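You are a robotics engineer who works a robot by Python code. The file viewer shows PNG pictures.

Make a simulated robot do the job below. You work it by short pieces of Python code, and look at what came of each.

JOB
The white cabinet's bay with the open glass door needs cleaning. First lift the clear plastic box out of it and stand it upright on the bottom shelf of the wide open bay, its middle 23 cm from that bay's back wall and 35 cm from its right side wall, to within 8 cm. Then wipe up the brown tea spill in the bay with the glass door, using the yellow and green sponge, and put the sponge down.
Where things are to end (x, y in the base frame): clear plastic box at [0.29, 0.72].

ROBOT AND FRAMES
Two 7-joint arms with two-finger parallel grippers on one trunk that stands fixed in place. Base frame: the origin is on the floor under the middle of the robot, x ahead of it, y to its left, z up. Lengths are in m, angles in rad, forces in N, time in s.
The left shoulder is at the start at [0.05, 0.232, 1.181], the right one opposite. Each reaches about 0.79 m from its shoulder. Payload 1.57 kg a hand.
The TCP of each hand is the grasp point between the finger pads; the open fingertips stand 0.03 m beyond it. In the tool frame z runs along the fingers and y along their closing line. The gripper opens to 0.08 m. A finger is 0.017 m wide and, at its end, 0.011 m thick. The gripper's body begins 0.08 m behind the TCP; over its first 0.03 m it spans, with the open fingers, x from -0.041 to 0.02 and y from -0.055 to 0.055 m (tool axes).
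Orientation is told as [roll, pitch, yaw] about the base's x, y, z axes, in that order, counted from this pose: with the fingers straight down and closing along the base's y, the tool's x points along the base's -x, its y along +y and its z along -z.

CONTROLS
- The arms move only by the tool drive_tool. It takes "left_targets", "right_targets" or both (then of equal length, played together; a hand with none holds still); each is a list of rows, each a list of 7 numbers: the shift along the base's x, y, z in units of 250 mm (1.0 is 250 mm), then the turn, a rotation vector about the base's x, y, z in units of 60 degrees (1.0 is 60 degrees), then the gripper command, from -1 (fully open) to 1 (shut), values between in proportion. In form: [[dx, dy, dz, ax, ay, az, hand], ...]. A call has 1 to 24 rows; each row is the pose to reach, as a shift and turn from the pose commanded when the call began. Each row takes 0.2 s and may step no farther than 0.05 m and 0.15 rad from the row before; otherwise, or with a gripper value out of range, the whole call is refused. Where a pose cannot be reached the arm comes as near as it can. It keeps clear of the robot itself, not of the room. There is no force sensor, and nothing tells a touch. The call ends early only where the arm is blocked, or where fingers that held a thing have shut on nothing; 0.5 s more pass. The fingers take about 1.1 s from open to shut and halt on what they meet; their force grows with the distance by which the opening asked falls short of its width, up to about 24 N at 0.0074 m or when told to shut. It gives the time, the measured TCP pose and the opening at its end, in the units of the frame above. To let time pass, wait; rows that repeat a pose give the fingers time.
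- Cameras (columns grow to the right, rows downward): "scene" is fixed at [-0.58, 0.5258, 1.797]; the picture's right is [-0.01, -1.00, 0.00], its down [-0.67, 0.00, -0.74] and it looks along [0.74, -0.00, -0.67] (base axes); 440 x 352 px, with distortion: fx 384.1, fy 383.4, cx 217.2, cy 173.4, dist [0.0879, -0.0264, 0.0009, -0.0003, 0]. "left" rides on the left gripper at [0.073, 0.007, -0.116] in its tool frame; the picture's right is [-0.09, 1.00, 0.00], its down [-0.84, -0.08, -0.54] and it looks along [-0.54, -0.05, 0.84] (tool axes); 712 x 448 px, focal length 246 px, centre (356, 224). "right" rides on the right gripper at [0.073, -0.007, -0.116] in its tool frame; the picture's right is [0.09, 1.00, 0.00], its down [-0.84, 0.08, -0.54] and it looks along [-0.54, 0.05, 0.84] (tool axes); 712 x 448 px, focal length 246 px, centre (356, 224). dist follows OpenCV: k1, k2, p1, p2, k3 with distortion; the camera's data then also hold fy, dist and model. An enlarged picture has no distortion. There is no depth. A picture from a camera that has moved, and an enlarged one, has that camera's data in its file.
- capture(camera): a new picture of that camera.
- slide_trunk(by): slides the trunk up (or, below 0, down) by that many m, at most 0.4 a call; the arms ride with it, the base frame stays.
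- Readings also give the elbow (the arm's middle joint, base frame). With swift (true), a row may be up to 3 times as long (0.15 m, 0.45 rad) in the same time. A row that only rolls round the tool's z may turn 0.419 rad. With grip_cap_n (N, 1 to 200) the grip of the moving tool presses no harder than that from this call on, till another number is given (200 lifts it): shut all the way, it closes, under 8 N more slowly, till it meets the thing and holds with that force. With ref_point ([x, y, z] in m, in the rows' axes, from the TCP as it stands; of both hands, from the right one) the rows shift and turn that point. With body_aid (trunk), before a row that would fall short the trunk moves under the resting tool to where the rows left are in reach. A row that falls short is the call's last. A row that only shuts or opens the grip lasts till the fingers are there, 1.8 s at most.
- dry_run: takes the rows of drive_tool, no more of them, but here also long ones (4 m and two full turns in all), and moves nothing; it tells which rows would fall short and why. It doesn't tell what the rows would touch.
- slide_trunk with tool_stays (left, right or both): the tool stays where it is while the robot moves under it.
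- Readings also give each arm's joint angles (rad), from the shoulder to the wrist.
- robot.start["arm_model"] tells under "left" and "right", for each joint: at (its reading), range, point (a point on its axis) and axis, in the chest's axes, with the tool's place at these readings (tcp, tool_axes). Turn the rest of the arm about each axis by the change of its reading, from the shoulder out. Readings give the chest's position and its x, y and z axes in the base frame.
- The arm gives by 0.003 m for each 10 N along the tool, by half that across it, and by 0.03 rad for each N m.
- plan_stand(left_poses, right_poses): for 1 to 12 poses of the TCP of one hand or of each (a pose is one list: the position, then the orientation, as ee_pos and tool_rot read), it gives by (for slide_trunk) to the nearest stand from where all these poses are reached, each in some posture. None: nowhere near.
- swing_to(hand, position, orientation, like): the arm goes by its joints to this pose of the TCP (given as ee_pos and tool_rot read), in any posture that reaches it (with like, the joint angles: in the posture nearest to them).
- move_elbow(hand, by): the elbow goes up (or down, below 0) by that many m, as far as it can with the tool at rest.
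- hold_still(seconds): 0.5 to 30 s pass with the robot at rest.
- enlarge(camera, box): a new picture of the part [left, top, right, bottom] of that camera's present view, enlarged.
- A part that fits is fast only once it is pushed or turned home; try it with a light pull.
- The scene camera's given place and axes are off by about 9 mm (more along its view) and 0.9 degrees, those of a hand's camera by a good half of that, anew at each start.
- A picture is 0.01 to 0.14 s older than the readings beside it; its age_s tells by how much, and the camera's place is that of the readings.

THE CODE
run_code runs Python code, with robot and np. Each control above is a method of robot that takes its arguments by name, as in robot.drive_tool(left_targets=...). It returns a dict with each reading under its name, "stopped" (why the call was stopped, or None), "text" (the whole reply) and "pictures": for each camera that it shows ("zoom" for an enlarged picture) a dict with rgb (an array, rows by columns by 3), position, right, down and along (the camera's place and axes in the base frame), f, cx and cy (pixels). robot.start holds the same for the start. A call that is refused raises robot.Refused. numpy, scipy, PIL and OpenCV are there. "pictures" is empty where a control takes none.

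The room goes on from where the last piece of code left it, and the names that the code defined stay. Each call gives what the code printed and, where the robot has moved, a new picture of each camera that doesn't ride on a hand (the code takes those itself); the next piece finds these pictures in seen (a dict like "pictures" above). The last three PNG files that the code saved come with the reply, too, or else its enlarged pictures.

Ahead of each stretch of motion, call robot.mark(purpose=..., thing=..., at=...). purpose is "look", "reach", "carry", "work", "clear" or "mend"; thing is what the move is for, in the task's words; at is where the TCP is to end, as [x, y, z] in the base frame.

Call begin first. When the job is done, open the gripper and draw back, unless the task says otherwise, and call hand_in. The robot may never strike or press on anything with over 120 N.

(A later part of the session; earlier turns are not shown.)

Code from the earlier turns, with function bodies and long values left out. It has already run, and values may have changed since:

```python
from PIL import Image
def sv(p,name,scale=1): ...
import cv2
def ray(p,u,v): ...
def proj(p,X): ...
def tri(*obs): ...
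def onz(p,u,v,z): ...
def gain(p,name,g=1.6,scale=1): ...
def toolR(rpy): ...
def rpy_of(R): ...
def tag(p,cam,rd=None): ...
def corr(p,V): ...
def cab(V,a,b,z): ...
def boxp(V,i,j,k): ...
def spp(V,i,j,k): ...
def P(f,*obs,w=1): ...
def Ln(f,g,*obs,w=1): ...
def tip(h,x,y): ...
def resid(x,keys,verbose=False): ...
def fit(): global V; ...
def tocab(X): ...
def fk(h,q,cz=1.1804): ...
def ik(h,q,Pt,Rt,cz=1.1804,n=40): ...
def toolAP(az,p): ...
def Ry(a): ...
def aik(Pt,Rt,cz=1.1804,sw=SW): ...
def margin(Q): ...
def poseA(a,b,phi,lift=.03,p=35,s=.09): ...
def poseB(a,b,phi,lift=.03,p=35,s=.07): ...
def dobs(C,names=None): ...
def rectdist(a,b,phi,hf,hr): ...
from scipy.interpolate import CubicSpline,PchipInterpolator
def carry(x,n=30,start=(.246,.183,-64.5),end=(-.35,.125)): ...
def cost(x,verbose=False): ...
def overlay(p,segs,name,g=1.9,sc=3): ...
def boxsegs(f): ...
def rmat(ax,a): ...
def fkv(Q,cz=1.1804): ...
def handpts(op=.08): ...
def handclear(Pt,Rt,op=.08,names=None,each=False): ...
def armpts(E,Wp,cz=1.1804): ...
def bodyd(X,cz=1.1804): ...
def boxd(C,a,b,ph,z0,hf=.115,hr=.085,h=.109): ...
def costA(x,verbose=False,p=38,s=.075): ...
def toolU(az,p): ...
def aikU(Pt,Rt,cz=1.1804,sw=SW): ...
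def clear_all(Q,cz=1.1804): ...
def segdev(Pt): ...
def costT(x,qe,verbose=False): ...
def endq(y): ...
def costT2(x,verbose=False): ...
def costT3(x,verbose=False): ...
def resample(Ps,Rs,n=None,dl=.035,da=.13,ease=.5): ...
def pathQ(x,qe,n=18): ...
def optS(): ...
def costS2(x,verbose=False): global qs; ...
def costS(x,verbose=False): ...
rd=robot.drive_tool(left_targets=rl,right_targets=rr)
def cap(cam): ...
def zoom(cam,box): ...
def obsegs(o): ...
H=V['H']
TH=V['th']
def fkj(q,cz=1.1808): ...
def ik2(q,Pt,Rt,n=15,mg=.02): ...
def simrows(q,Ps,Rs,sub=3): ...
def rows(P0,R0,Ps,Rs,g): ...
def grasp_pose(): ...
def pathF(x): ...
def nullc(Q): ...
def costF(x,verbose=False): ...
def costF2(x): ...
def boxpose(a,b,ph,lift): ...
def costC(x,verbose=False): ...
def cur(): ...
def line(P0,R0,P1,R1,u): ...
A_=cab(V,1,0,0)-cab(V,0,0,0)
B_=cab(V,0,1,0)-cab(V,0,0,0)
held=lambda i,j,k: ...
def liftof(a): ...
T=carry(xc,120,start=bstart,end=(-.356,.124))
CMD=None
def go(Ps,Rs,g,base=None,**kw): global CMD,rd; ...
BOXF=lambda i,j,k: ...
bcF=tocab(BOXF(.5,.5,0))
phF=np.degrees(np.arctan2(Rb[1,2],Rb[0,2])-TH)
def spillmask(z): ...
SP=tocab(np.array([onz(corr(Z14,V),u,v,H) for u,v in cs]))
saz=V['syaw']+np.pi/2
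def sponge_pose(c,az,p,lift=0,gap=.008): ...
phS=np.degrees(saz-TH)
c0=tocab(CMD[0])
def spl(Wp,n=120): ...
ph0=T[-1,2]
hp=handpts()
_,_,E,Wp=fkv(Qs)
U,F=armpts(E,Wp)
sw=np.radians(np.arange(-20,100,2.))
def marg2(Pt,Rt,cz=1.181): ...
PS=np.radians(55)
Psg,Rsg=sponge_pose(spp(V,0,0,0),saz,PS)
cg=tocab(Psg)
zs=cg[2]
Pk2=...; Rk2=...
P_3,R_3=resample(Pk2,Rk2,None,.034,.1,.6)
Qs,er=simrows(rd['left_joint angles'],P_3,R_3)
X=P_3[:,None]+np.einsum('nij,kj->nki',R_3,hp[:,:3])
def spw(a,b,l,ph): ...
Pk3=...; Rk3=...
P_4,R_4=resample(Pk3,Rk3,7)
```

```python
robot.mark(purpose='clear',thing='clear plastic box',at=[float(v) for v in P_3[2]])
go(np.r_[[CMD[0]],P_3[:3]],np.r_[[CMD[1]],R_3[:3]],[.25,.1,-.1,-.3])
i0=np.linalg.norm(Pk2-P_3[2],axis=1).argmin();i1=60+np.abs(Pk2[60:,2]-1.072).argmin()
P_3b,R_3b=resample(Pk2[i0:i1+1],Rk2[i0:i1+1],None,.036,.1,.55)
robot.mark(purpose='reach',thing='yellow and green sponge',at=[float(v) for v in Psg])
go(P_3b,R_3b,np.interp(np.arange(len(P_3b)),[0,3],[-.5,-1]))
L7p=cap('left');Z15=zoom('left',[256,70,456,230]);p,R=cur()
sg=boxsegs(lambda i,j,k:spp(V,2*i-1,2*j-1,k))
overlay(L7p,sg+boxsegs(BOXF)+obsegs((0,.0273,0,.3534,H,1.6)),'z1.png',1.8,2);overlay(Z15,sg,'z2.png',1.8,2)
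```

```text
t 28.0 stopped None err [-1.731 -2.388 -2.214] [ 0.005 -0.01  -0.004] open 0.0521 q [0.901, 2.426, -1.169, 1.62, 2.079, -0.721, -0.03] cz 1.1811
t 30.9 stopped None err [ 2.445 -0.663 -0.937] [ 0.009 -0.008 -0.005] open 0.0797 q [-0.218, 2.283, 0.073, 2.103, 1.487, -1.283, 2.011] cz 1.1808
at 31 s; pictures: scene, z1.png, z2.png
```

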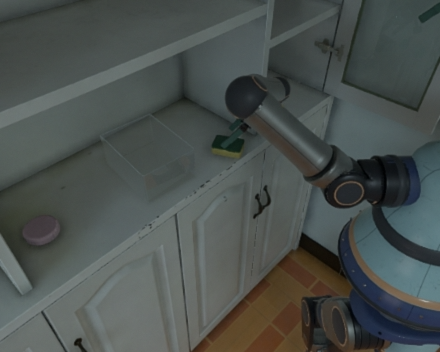

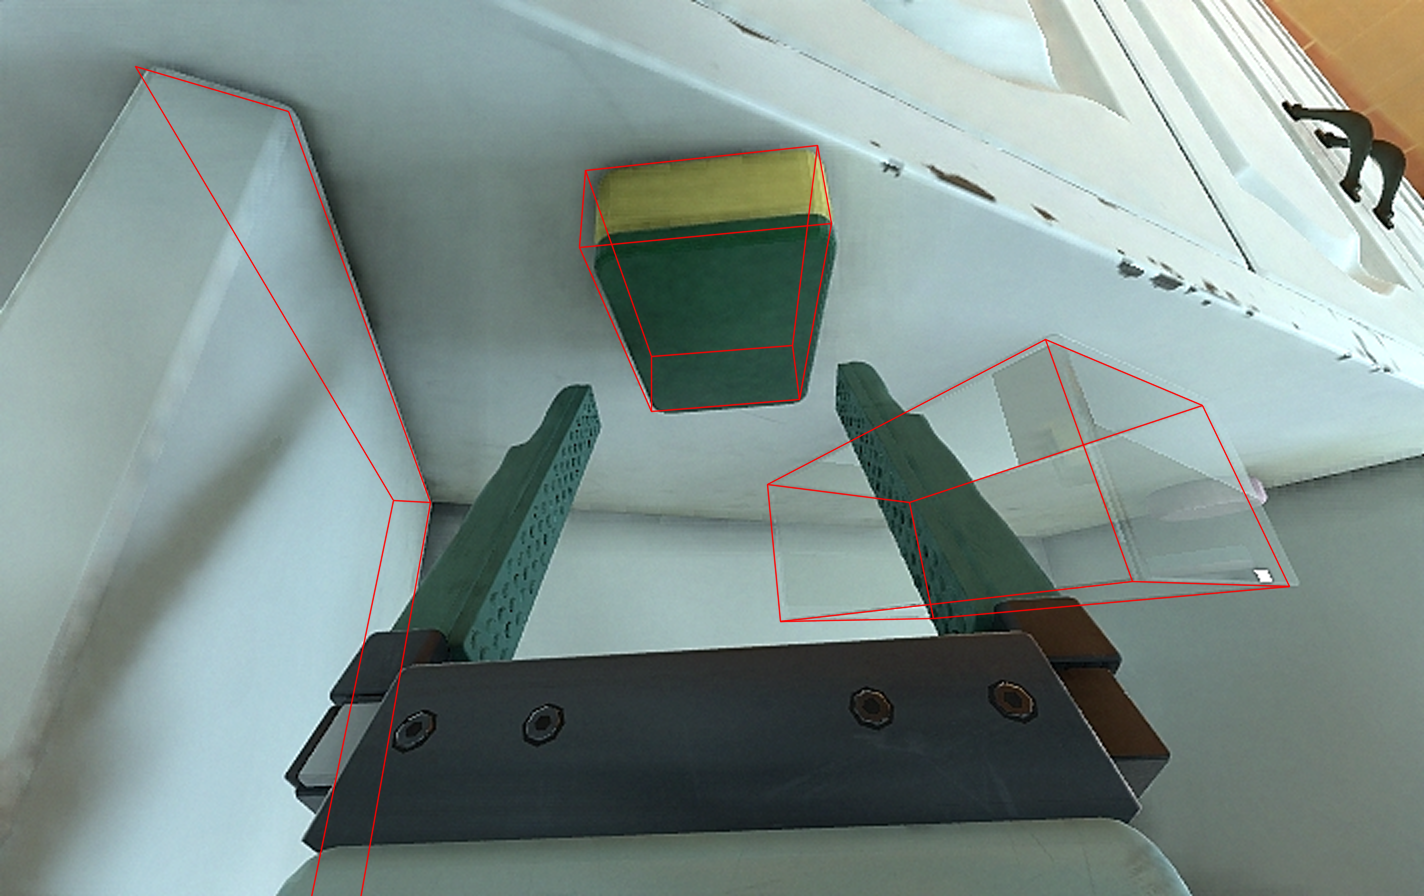

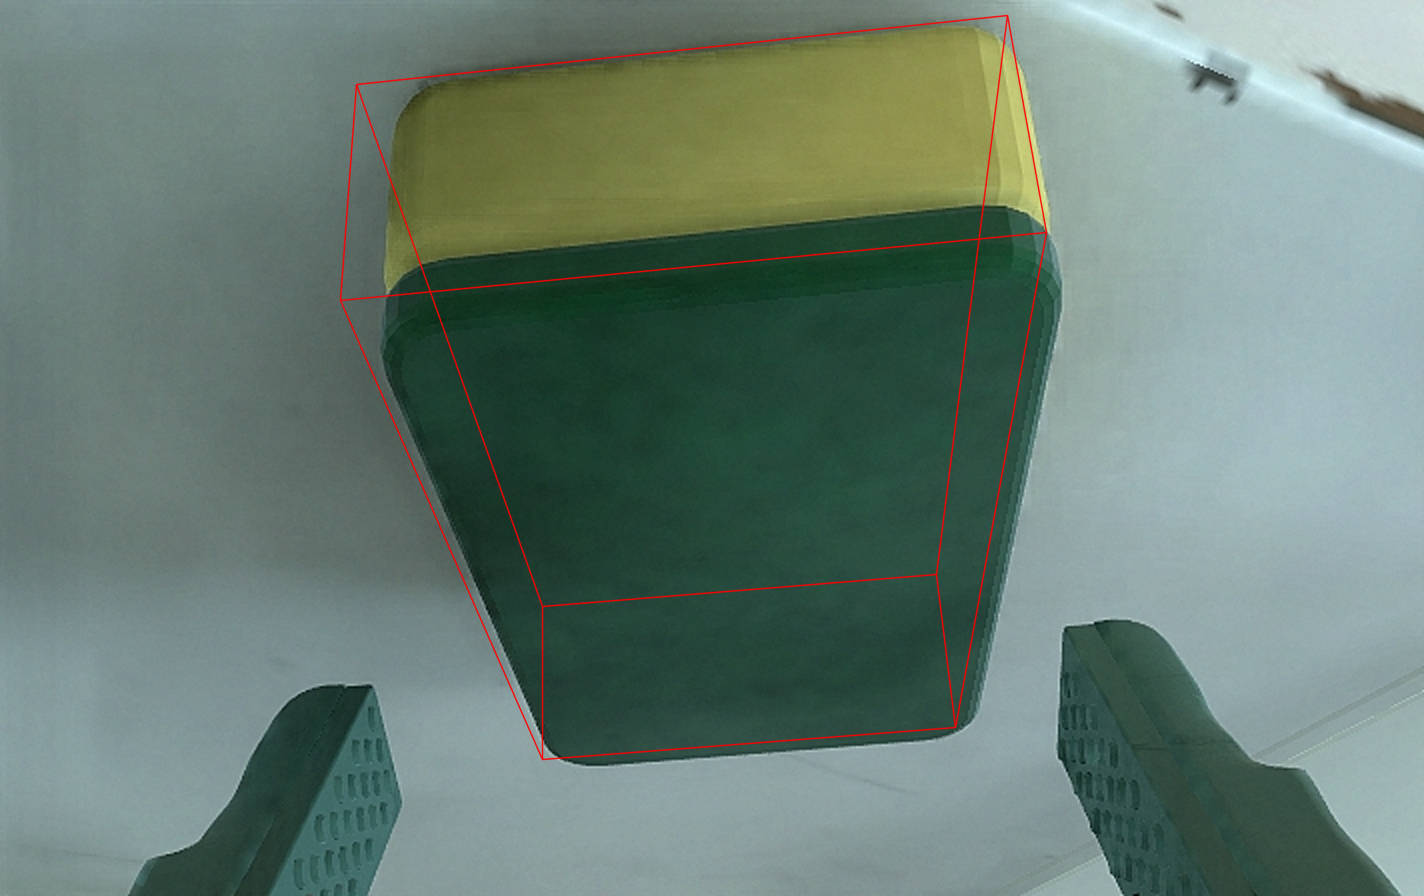

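```python
Psg2=Psg+.0015*Rsg[:,1]+[0,0,.0008]
robot.mark(purpose='reach',thing='yellow and green sponge',at=[float(v) for v in Psg2])
go(*line(*CMD,Psg2,Rsg,[.4,.85,1,1]),[-1,-1,-1,1])
Ps1,Rs1=cur();print(rd['text'])
L8p=cap('left');Z16=zoom('left',[216,80,496,256]);gain(Z16,'z2.png',1.8,2)
Z17=zoom('right',[430,70,530,140]);gain(Z17,'z1.png',1.8,2)
```

```text
t 34.1 stopped None err [ 1.188 -3.794  1.508] [ 0.011 -0.009 -0.002] open 0.02 q [-0.295, 2.262, 0.059, 2.128, 1.405, -1.246, 2.096] cz 1.1809
t: 34.1
left_ee_pos: [0.3812, 0.4612, 1.0408]
left_tool_rot: [-0.006, -0.624, 1.269]
left_opening: 0.02
left_joint angles: [-0.295, 2.262, 0.059, 2.128, 1.405, -1.246, 2.096]
left_elbow: [0.1273, 0.4579, 1.3525]
right_ee_pos: [0.3266, 0.0056, 1.4593]
right_tool_rot: [0.002, -0.701, 0.785]
right_opening: 0.0798
right_joint angles: [2.592, 0.291, -1.306, 1.229, -1.009, 1.655, -2.635]
right_elbow: [0.1953, -0.2999, 1.4293]
left joints allow a turn about the tool's z of: [5.061, -0.873]
trunk travel left (down, up): [-0.349, 0.093]
chest position: [-0.0009, -0.0007, 1.1809]
chest axes: [[1.0, 0.0, 0.0003], [0.0, 1.0, 0.0004], [-0.0003, -0.0004, 1.0]]
at 34 s; pictures: scene, z2.png, z1.png
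```

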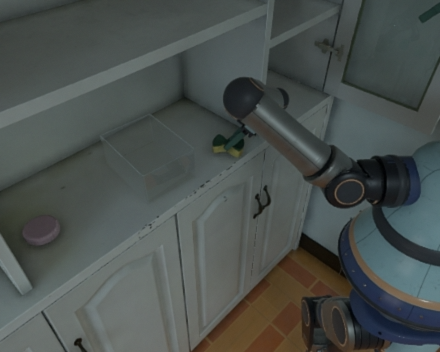

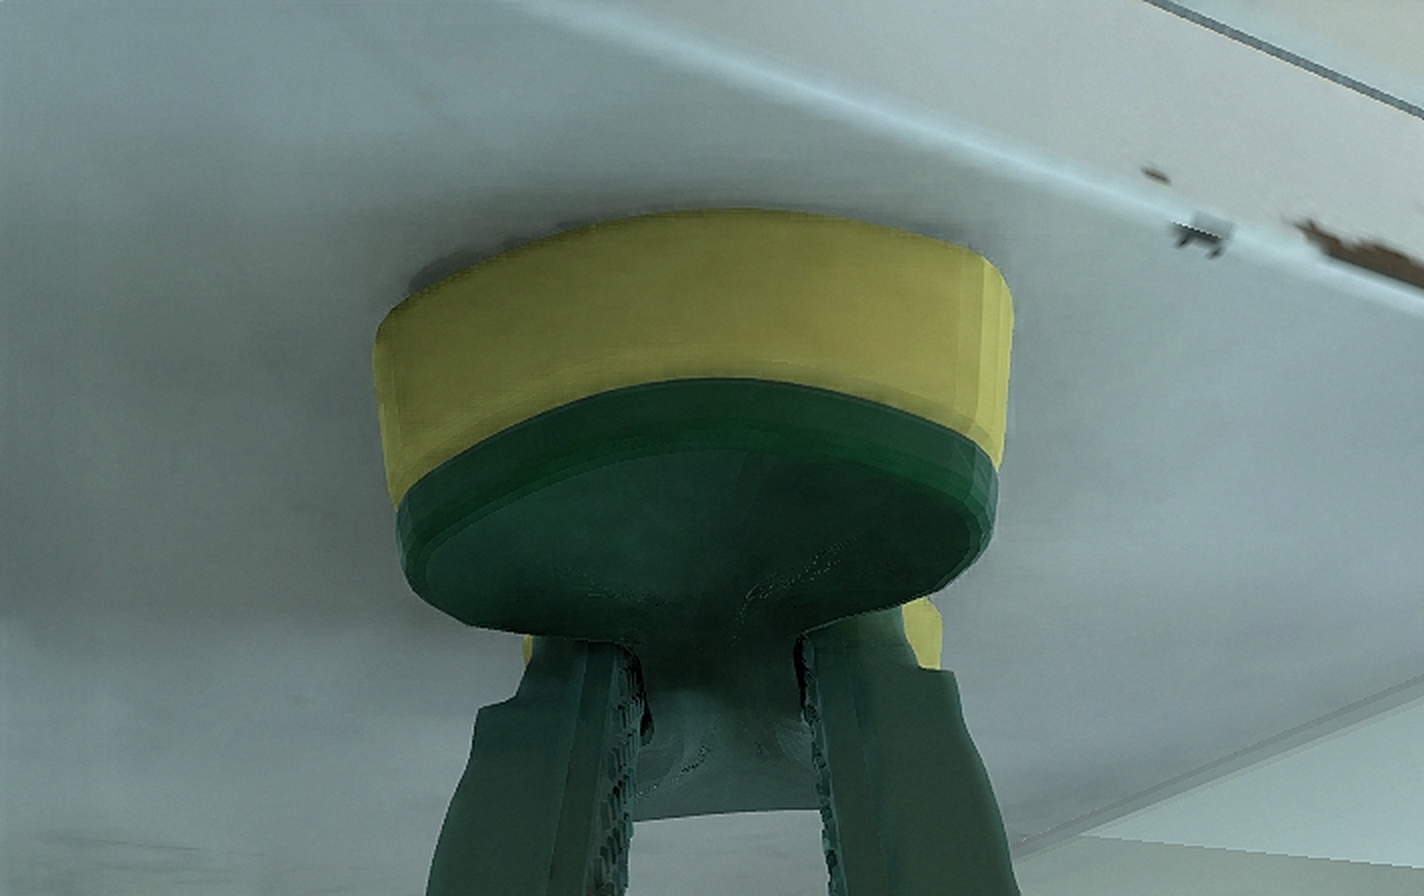

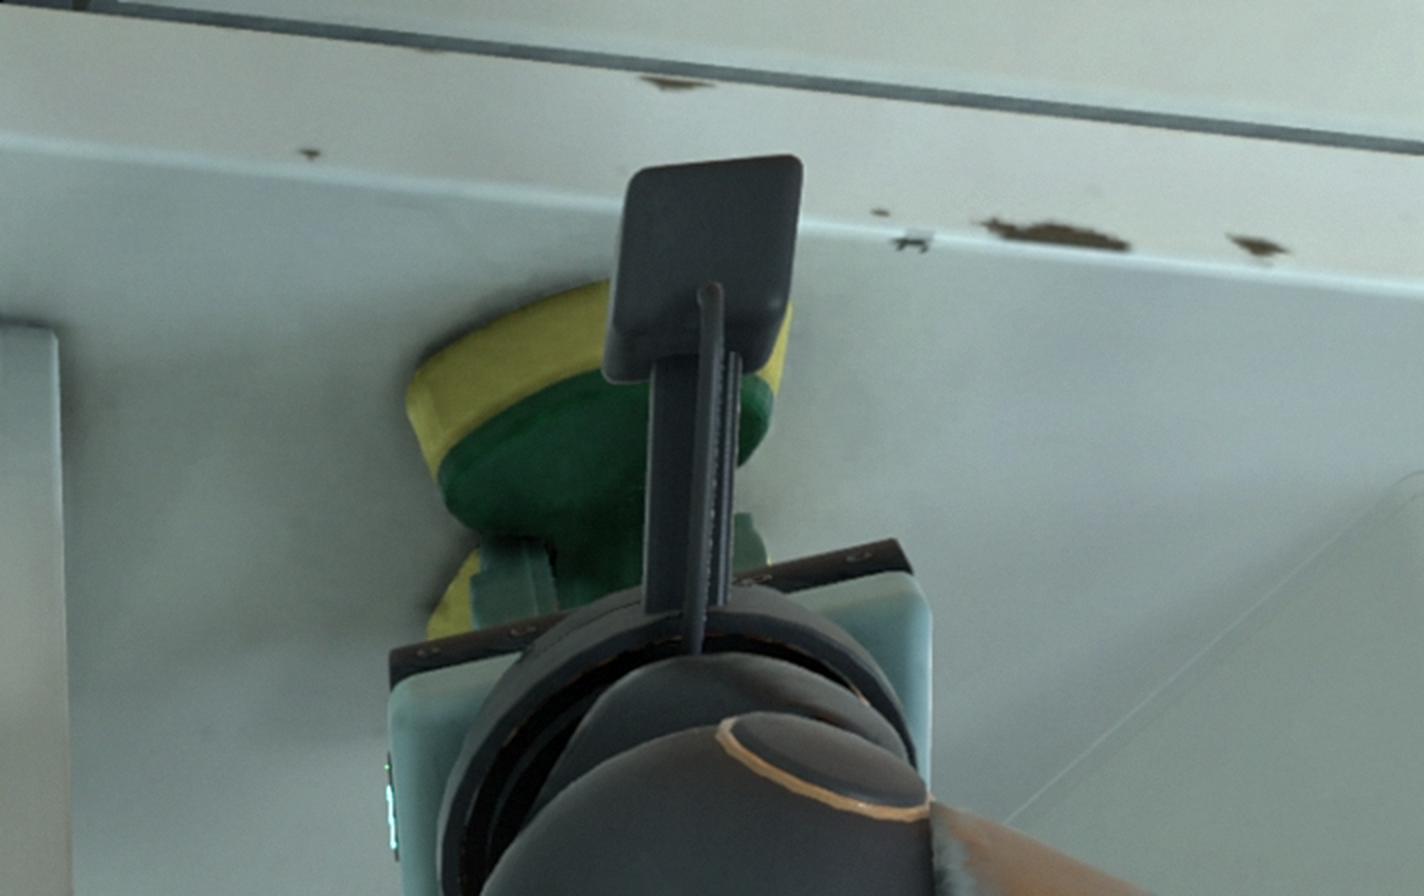

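```python
def spw(a,b,l,ph):
    p=np.radians(ph);return [a+.0145*np.sin(p),b-.0145*np.cos(p),Ps1[2]+l,ph,55]
cS=tocab(CMD[0])
Pk3,Rk3=spl([[*cS,phS,55],spw(-.112,-.002,.02,phS-3),spw(-.05,-.076,.028,8),spw(.055,-.085,.028,-6),spw(.122,-.028,.018,-11),spw(.132,-.003,0,-11)])
P_4,R_4=resample(Pk3,Rk3,None,.032,.1,.55)
dd=[]
for p,R in zip(P_4,R_4):
    az_=np.arctan2(R[1,2],R[0,2]);c=tocab(p+.0145*np.array([np.cos(az_),np.sin(az_),0]));dd.append(rectdist(c[0],c[1],np.degrees(az_-TH),.05,.033)[0])
print(len(P_4),min(dd),handclear(P_4,R_4,.02,('div','shelfR')).min());assert min(dd)>.02
robot.mark(purpose='carry',thing='yellow and green sponge',at=[float(v) for v in P_4[-1]])
go(P_4,R_4,1)
L9p=cap('left');gain(L9p,'z1.png',1.8,2);Z18=zoom('right',[255,55,445,225]);gain(Z18,'z2.png',1.8,2);print(tocab(cur()[0]),rd['left_tool_rot'])
```

```text
14 0.026960767533644042 0.046752427198313
t 37.4 stopped None err [-0.564 -2.837  2.8  ] [ 0.004 -0.016 -0.003] open 0.02 q [-0.92, 2.494, 0.81, 1.824, 1.34, -1.183, 1.749] cz 1.1805
[ 0.131 -0.02   1.044] [-0.007, -0.626, 0.597]
at 37 s; pictures: scene, z1.png, z2.png
```

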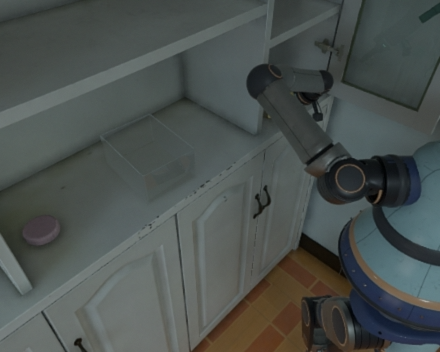

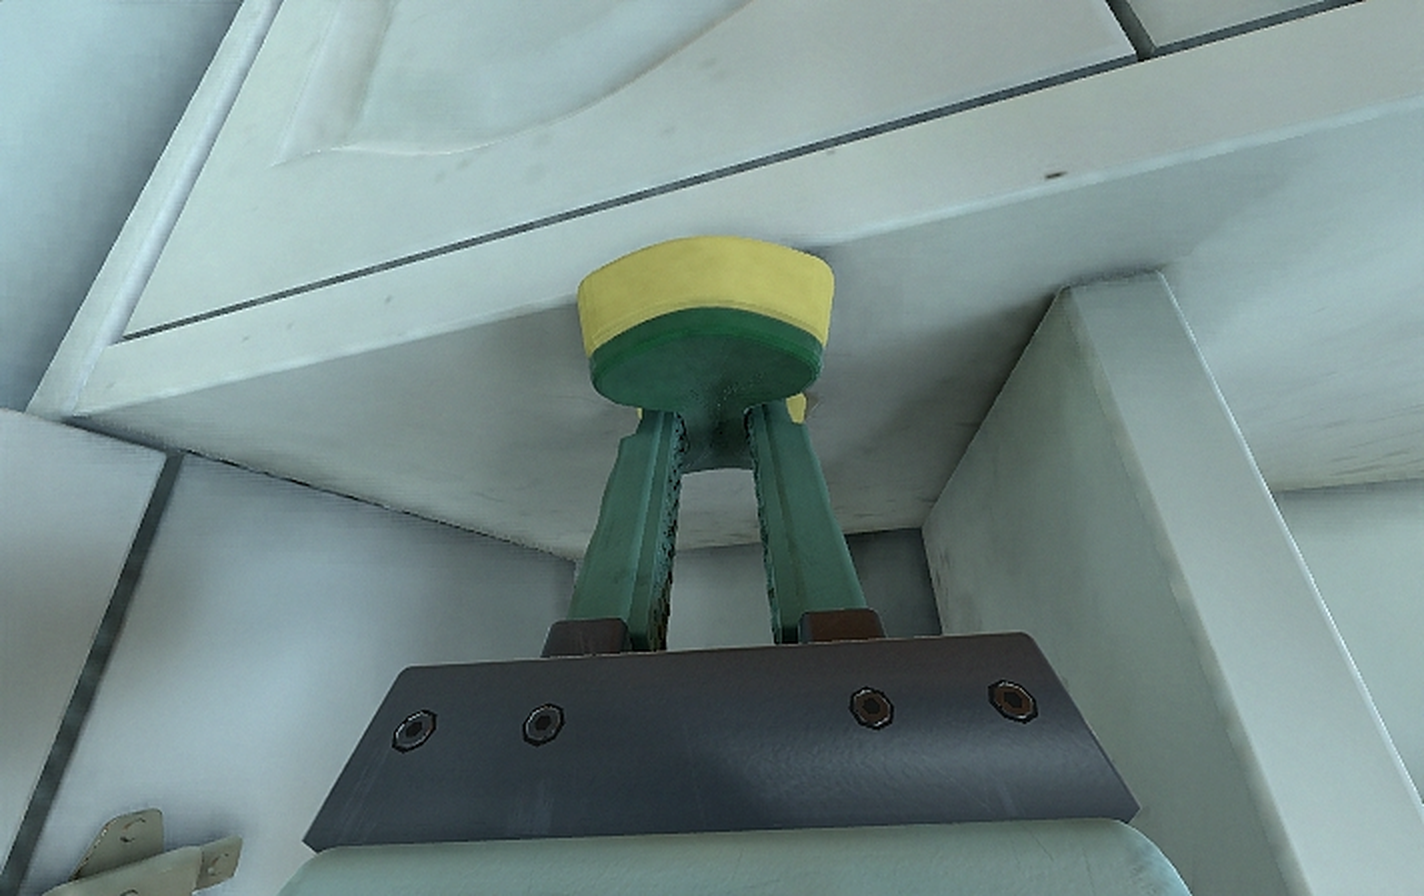

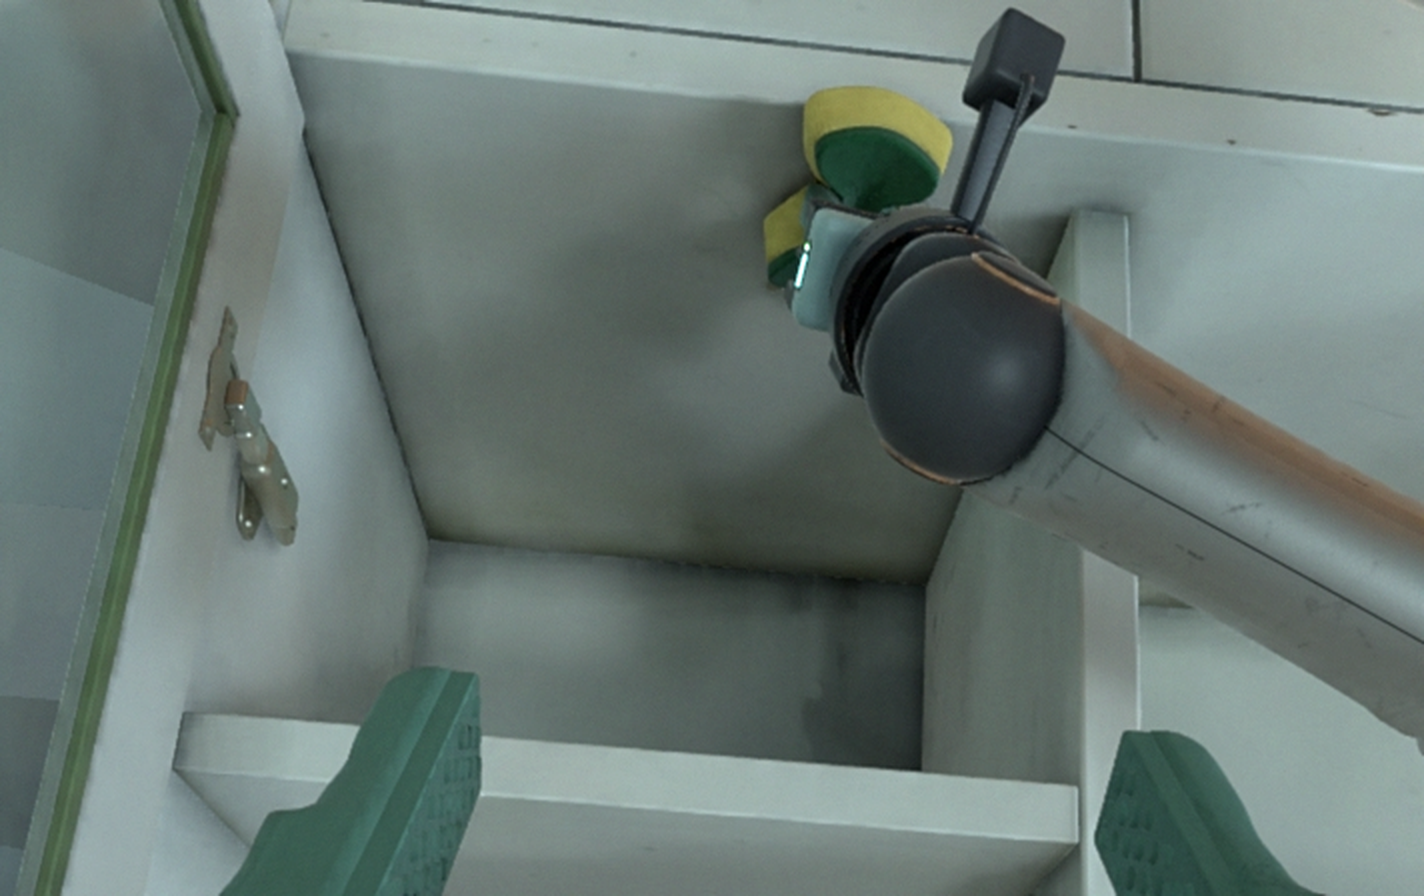

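```python
def stroke(pts):
    W=[spw(*p) for p in pts];return np.array([cab(V,*w[:3]) for w in W]),np.array([toolU(TH+np.radians(w[3]),PS) for w in W])
P_5,R_5=stroke([(.131,b,-.0055,-11) for b in(.002,.015,.03,.045,.06,.075,.09,.105,.12,.128)])
Qs,er=simrows(rd['left_joint angles'],P_5,R_5);_,_,E,Wp=fkv(Qs);t=np.linspace(0,1,25)[None,:,None];F=E[:,None]+(Wp-E)[:,None]*t
D={k:round(v.min()-.036,3) for k,v in dobs(tocab(F),('div','shelfR')).items()};print(er.max(),Qs[-1],D,handclear(P_5,R_5,.02,('div','shelfR')).min());assert min(D.values())>.012
robot.mark(purpose='work',thing='brown tea spill',at=[float(v) for v in P_5[-1]])
go(P_5,R_5,1)
L10=cap('left');ring=[cab(V,*s) for s in SP[::8]];ringsegs=[(ring[i],ring[i-1]) for i in range(0,len(ring),2)]
overlay(L10,ringsegs,'z1.png',1.8,2);Z19=zoom('right',[255,55,445,225]);gain(Z19,'z2.png',1.8,2);print(tocab(cur()[0]),rd['left_tool_rot'])
```

```text
1.767154567600023e-05 [-1.087  2.485  0.816  1.311  1.457 -1.021  1.289] {'div': np.float64(-0.001), 'shelfR': np.float64(0.039)} 0.03130683485759018
Traceback (most recent call last):
  File "code42", line 6, in <module>
    D={k:round(v.min()-.036,3) for k,v in dobs(tocab(F),('div','shelfR')).items()};print(er.max(),Qs[-1],D,handclear(P_5,R_5,.02,('div','shelfR')).min());assert min(D.values())>.012
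                                                                                                                                                                 ^^^^^^^^^^^^^^^^^^^^
AssertionError
at 37 s; pictures: none, as the robot has not moved
```

```python
def fclear(Qs):
    _,_,E,Wp=fkv(Qs);t=np.linspace(0,1,30)[None,:,None];F=E[:,None]+(Wp-E)[:,None]*t
    return np.min([v.min(1) for v in dobs(tocab(F),('div','shelfR')).values()],0)-.036
for ph in(-11,-4,3,10):
    for a in(.131,.15,.17,.195):
        Ps,Rs=stroke([(a,b,-.0055,ph) for b in(.02,.05,.075,.1,.125)]);Qs,er=simrows(rd['left_joint angles'],Ps,Rs)
        print(ph,a,'clear',fclear(Qs),'err',er,'q1',Qs[:,0],robot.dry_run(left_targets=rows(*CMD,Ps,Rs,1))['text'][:110])
```

```text
-11 0.131 clear [0.08  0.057 0.038 0.019 0.001] err [0. 0. 0. 0. 0.] q1 [-0.949 -0.978 -1.007 -1.041 -1.082] every row is in reach
-11 0.15 clear [0.082 0.06  0.043 0.025 0.009] err [0. 0. 0. 0. 0.] q1 [-0.981 -1.011 -1.042 -1.077 -1.119] every row is in reach
-11 0.17 clear [0.08  0.061 0.045 0.029 0.014] err [0.    0.    0.    0.006 0.013] q1 [-1.088 -1.115 -1.132 -1.132 -1.132] left hand would fall short: row 5 (row 5: joint 1, 2 at its end (1 is at the shoulder); short by 0.013 m and 0
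-11 0.195 clear [0.079 0.062 0.048 0.033 0.018] err [0.015 0.017 0.021 0.026 0.032] q1 [-1.132 -1.132 -1.132 -1.132 -1.132] left hand would fall short: row 1, 2, 3, 4, 5 (row 1: joint 1, 2 at its end (1 is at the shoulder); short by 0
-4 0.131 clear [0.083 0.062 0.044 0.026 0.01 ] err [0. 0. 0. 0. 0.] q1 [-0.968 -0.997 -1.027 -1.061 -1.102] every row is in reach
-4 0.15 clear [0.082 0.063 0.046 0.03  0.015] err [0.    0.    0.    0.002 0.009] q1 [-1.063 -1.089 -1.116 -1.132 -1.132] every row is in reach
-4 0.17 clear [0.08  0.063 0.048 0.033 0.018] err [0.008 0.01  0.013 0.018 0.025] q1 [-1.132 -1.132 -1.132 -1.132 -1.132] left hand would fall short: row 2, 3, 4, 5 (row 2: joint 1, 2 at its end (1 is at the shoulder); short by 0.02
-4 0.195 clear [0.08  0.064 0.05  0.036 0.022] err [0.028 0.03  0.033 0.038 0.044] q1 [-1.132 -1.132 -1.132 -1.132 -1.132] left hand would fall short: row 1, 2, 3, 4, 5 (row 1: joint 1, 2 at its end (1 is at the shoulder); short by 0
3 0.131 clear [0.082 0.063 0.046 0.03  0.014] err [0.    0.    0.    0.    0.007] q1 [-1.047 -1.073 -1.099 -1.132 -1.132] every row is in reach
3 0.15 clear [0.08  0.063 0.048 0.033 0.018] err [0.005 0.007 0.01  0.015 0.022] q1 [-1.132 -1.132 -1.132 -1.132 -1.132] left hand would fall short: row 3, 4, 5 (row 3: joint 1, 2 at its end (1 is at the shoulder); short by 0.025 m
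3 0.17 clear [0.08  0.064 0.05  0.036 0.021] err [0.021 0.023 0.026 0.031 0.037] q1 [-1.132 -1.132 -1.132 -1.132 -1.132] left hand would fall short: row 1, 2, 3, 4, 5 (row 1: joint 1, 2 at its end (1 is at the shoulder); short by 0
3 0.195 clear [0.08  0.065 0.052 0.038 0.025] err [0.041 0.043 0.046 0.05  0.056] q1 [-1.132 -1.132 -1.132 -1.132 -1.132] left hand would fall short: row 1, 2, 3, 4, 5 (row 1: joint 1, 2 at its end (1 is at the shoulder); short by 0
10 0.131 clear [0.079 0.062 0.047 0.031 0.017] err [0.003 0.005 0.008 0.013 0.02 ] q1 [-1.132 -1.132 -1.132 -1.132 -1.132] left hand would fall short: row 4, 5 (row 4: joint 1, 2 at its end (1 is at the shoulder); short by 0.017 m an
10 0.15 clear [0.079 0.063 0.049 0.034 0.02 ] err [0.018 0.02  0.023 0.028 0.035] q1 [-1.132 -1.132 -1.132 -1.132 -1.132] left hand would fall short: row 1, 2, 3, 4, 5 (row 1: joint 1, 2 at its end (1 is at the shoulder); short by 0
10 0.17 clear [0.079 0.064 0.05  0.037 0.023] err [0.034 0.036 0.039 0.044 0.05 ] q1 [-1.132 -1.132 -1.132 -1.132 -1.132] left hand would fall short: row 1, 2, 3, 4, 5 (row 1: joint 1, 2 at its end (1 is at the shoulder); short by 0
10 0.195 clear [0.079 0.065 0.052 0.04  0.027] err [0.054 0.056 0.059 0.063 0.069] q1 [-1.132 -1.132 -1.132 -1.132 -1.132] left hand would fall short: row 1, 2, 3, 4, 5 (row 1: joint 1, 2 at its end (1 is at the shoulder); short by 0
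at 37 s; pictures: scene
```

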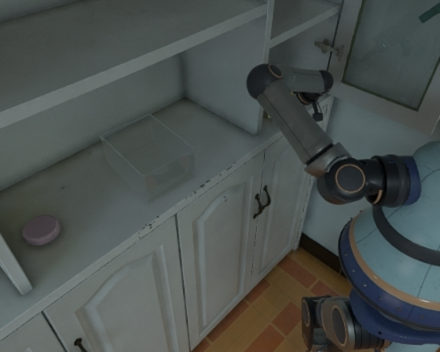

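```python
P_5,R_5=stroke([(.131,b,-.0055,ph) for b,ph in zip((.002,.015,.03,.045,.06,.075,.09,.099),np.linspace(-10.5,-6,8))])
Qs,er=simrows(rd['left_joint angles'],P_5,R_5);assert fclear(Qs).min()>.02
robot.mark(purpose='work',thing='brown tea spill',at=[float(v) for v in P_5[-1]])
go(P_5,R_5,1)
L10=cap('left');ring=[cab(V,*s) for s in SP[::8]];ringsegs=[(ring[i],ring[i-1]) for i in range(0,len(ring),2)]
overlay(L10,ringsegs,'z1.png',1.8,2);Z19=zoom('right',[255,55,445,225]);gain(Z19,'z2.png',1.8,2);print(tocab(cur()[0]),rd['left_tool_rot'],fclear(rd['left_joint angles']))
```

```text
t 39.4 stopped None err [ 0.93  -4.116  4.   ] [-0.003 -0.017 -0.008] open 0.0203 q [-1.042, 2.513, 0.796, 1.421, 1.421, -1.084, 1.489] cz 1.1804
[0.133 0.082 1.039] [-0.016, -0.622, 0.684] [0.027]
at 39 s; pictures: scene, z1.png, z2.png
```

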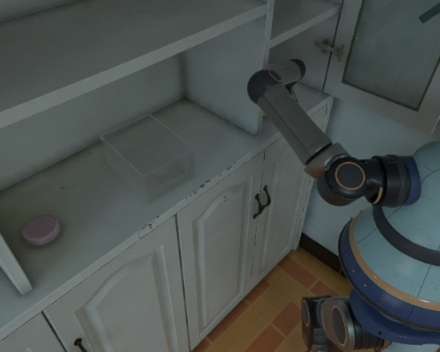

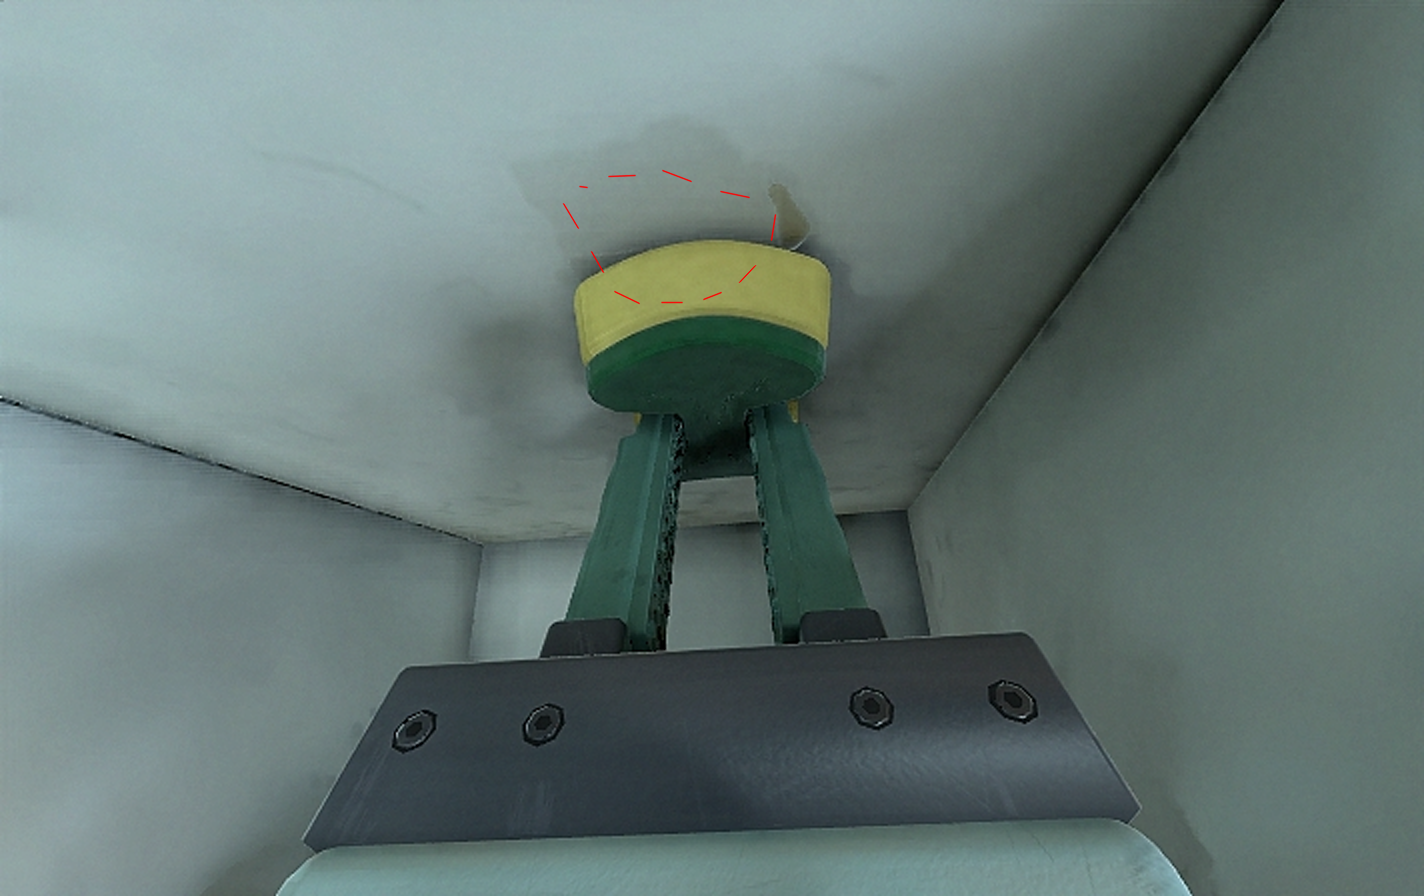

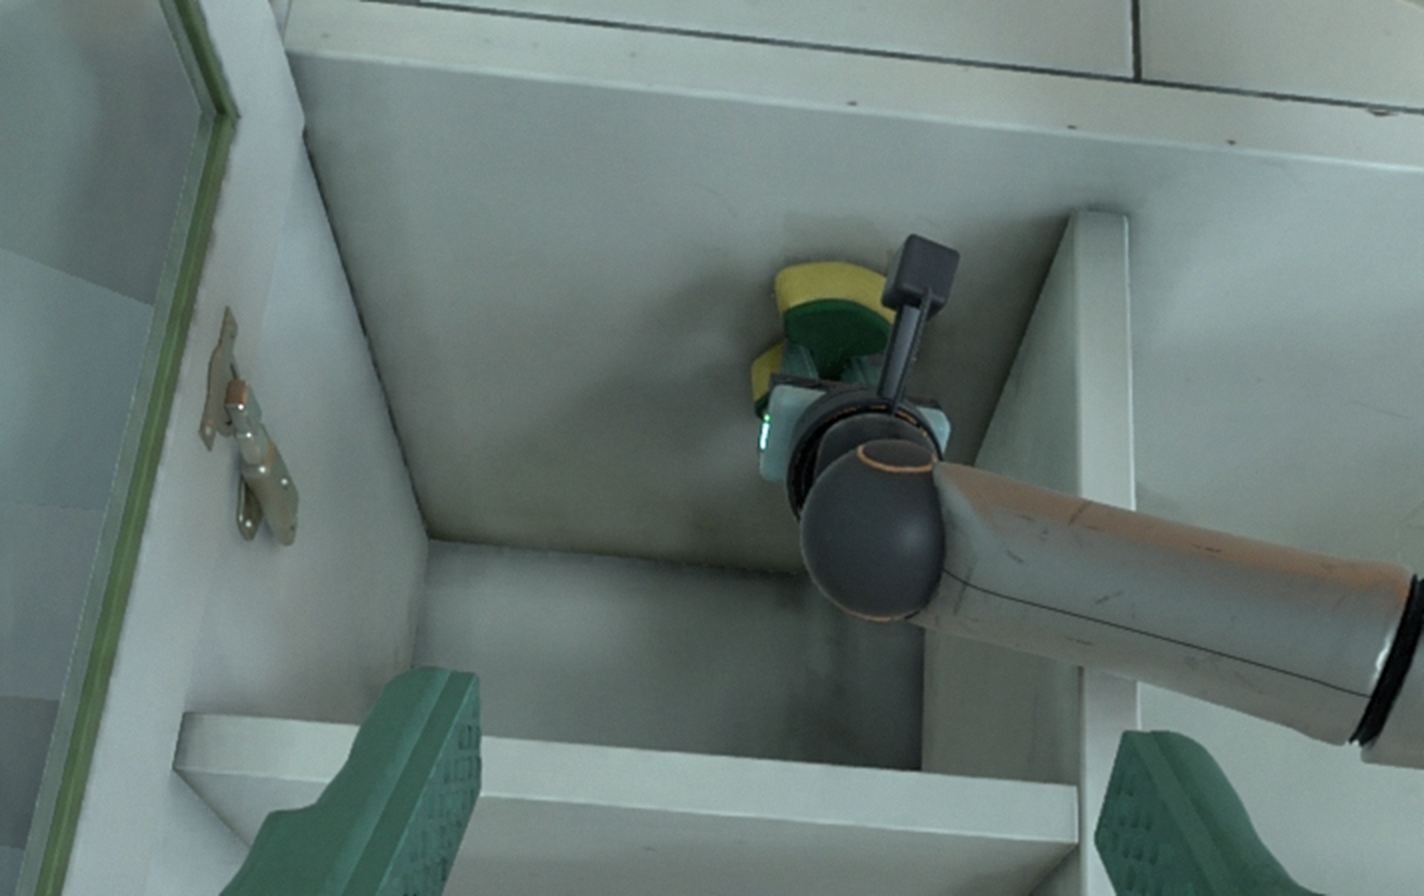

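```python
def rect(p,box=(.03,.23,-.04,.16),res=.0005):
    q=corr(p,V);aa,bb=np.meshgrid(np.arange(box[0],box[1],res),np.arange(box[3],box[2],-res))
    X=cab(V,0,0,H)+aa[...,None]*A_+bb[...,None]*B_;uv=proj(q,X)
    return cv2.remap(p['rgb'],uv[0].astype(np.float32),uv[1].astype(np.float32),cv2.INTER_LINEAR).astype(np.float32)
def chroma(a,s=1.5):
    a=cv2.GaussianBlur(a.astype(np.float32),(0,0),s);return (a[...,0]+1)/(a[...,2]+1)
Z20=zoom('left',[230,30,450,168]);gain(Z20,'z1.png',1.9,2)
c=chroma(Z20['rgb']);lo,hi=np.percentile(c,[2,75]);print(lo,hi);Image.fromarray((np.clip((c-lo)/(hi-lo)/1.5,0,1)*255).astype(np.uint8)).save('z2.png')
print([tocab(onz(corr(L10,V),u/2,v/2,H)) for u,v in[(778,184),(808,230),(780,240),(512,165),(680,118)]])
```

```text
0.841346025466919 0.9441928416490555
[array([0.108, 0.036, 1.001]), array([0.102, 0.051, 1.001]), array([0.109, 0.052, 1.001]), array([0.161, 0.02 , 1.001]), array([0.126, 0.018, 1.001])]
at 39 s; pictures: z1.png, z2.png
```

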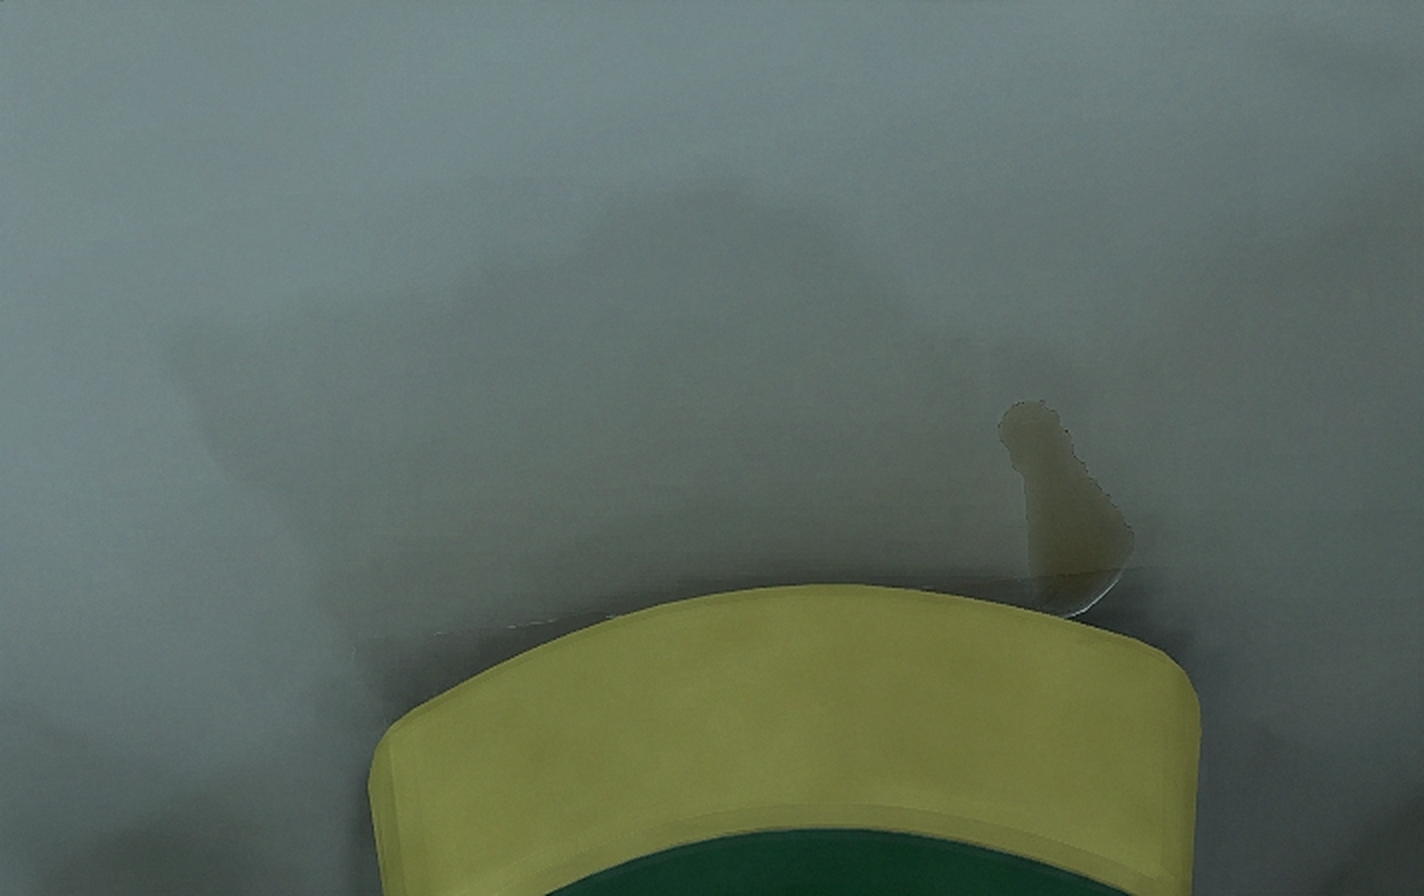

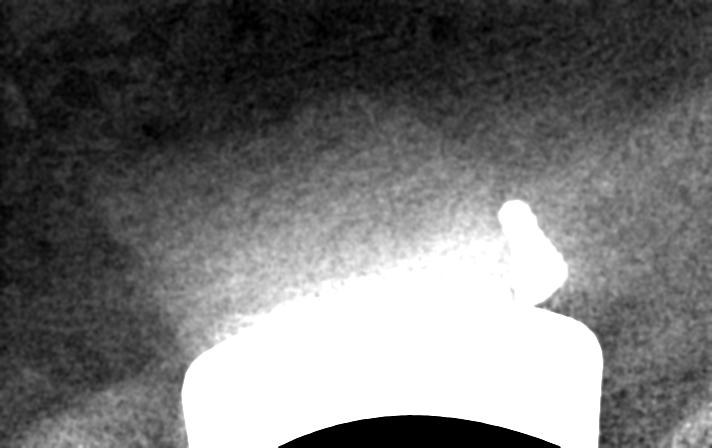

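```python
P_6,R_6=stroke([(.122,.096,-.0065,-5),(.112,.086,-.007,-4),(.107,.072,-.007,-3),(.105,.057,-.007,-2),(.105,.042,-.007,-1),(.105,.027,-.007,0),(.105,.012,-.007,0),(.104,-.003,-.006,0),(.10,-.022,.008,0),(.09,-.05,.021,1),(.072,-.074,.026,2),(.058,-.083,.027,3)])
Qs,er=simrows(rd['left_joint angles'],P_6,R_6);dd=[]
for p,R in zip(P_6,R_6):
    az_=np.arctan2(R[1,2],R[0,2]);c=tocab(p+.0145*np.array([np.cos(az_),np.sin(az_),0]));dd.append(rectdist(c[0],c[1],np.degrees(az_-TH),.05,.033)[0])
print(fclear(Qs),handclear(P_6,R_6,.02,('div','shelfR')),np.array(dd));assert fclear(Qs).min()>.02
robot.mark(purpose='work',thing='brown tea spill',at=[float(v) for v in P_6[-1]])
go(P_6,R_6,1)
L11=cap('left');gain(L11,'z1.png',1.8,2);Z21=zoom('right',[255,55,445,175]);gain(Z21,'z2.png',1.9,2)
u,v=proj(corr(L11,V),cab(V,.125,.06,H));Z22=zoom('left',[u-80,v-50,u+80,v+50]);gain(Z22,'z3.png',1.9,2)
```

```text
[0.025 0.031 0.041 0.053 0.065 0.077 0.089 0.099 0.113 0.132 0.149 0.156] [0.031 0.023 0.02  0.02  0.021 0.024 0.032 0.042 0.051 0.059 0.071 0.076] [0.057 0.048 0.043 0.042 0.043 0.044 0.044 0.043 0.039 0.028 0.027 0.035]
t 42.2 stopped None err [ 0.996 -2.984  1.6  ] [ 0.001 -0.01  -0.009] open 0.0197 q [-0.792, 2.423, 0.902, 2.154, 1.449, -1.496, 2.121] cz 1.1805
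at 42 s; pictures: scene, z1.png, z2.png, z3.png
```

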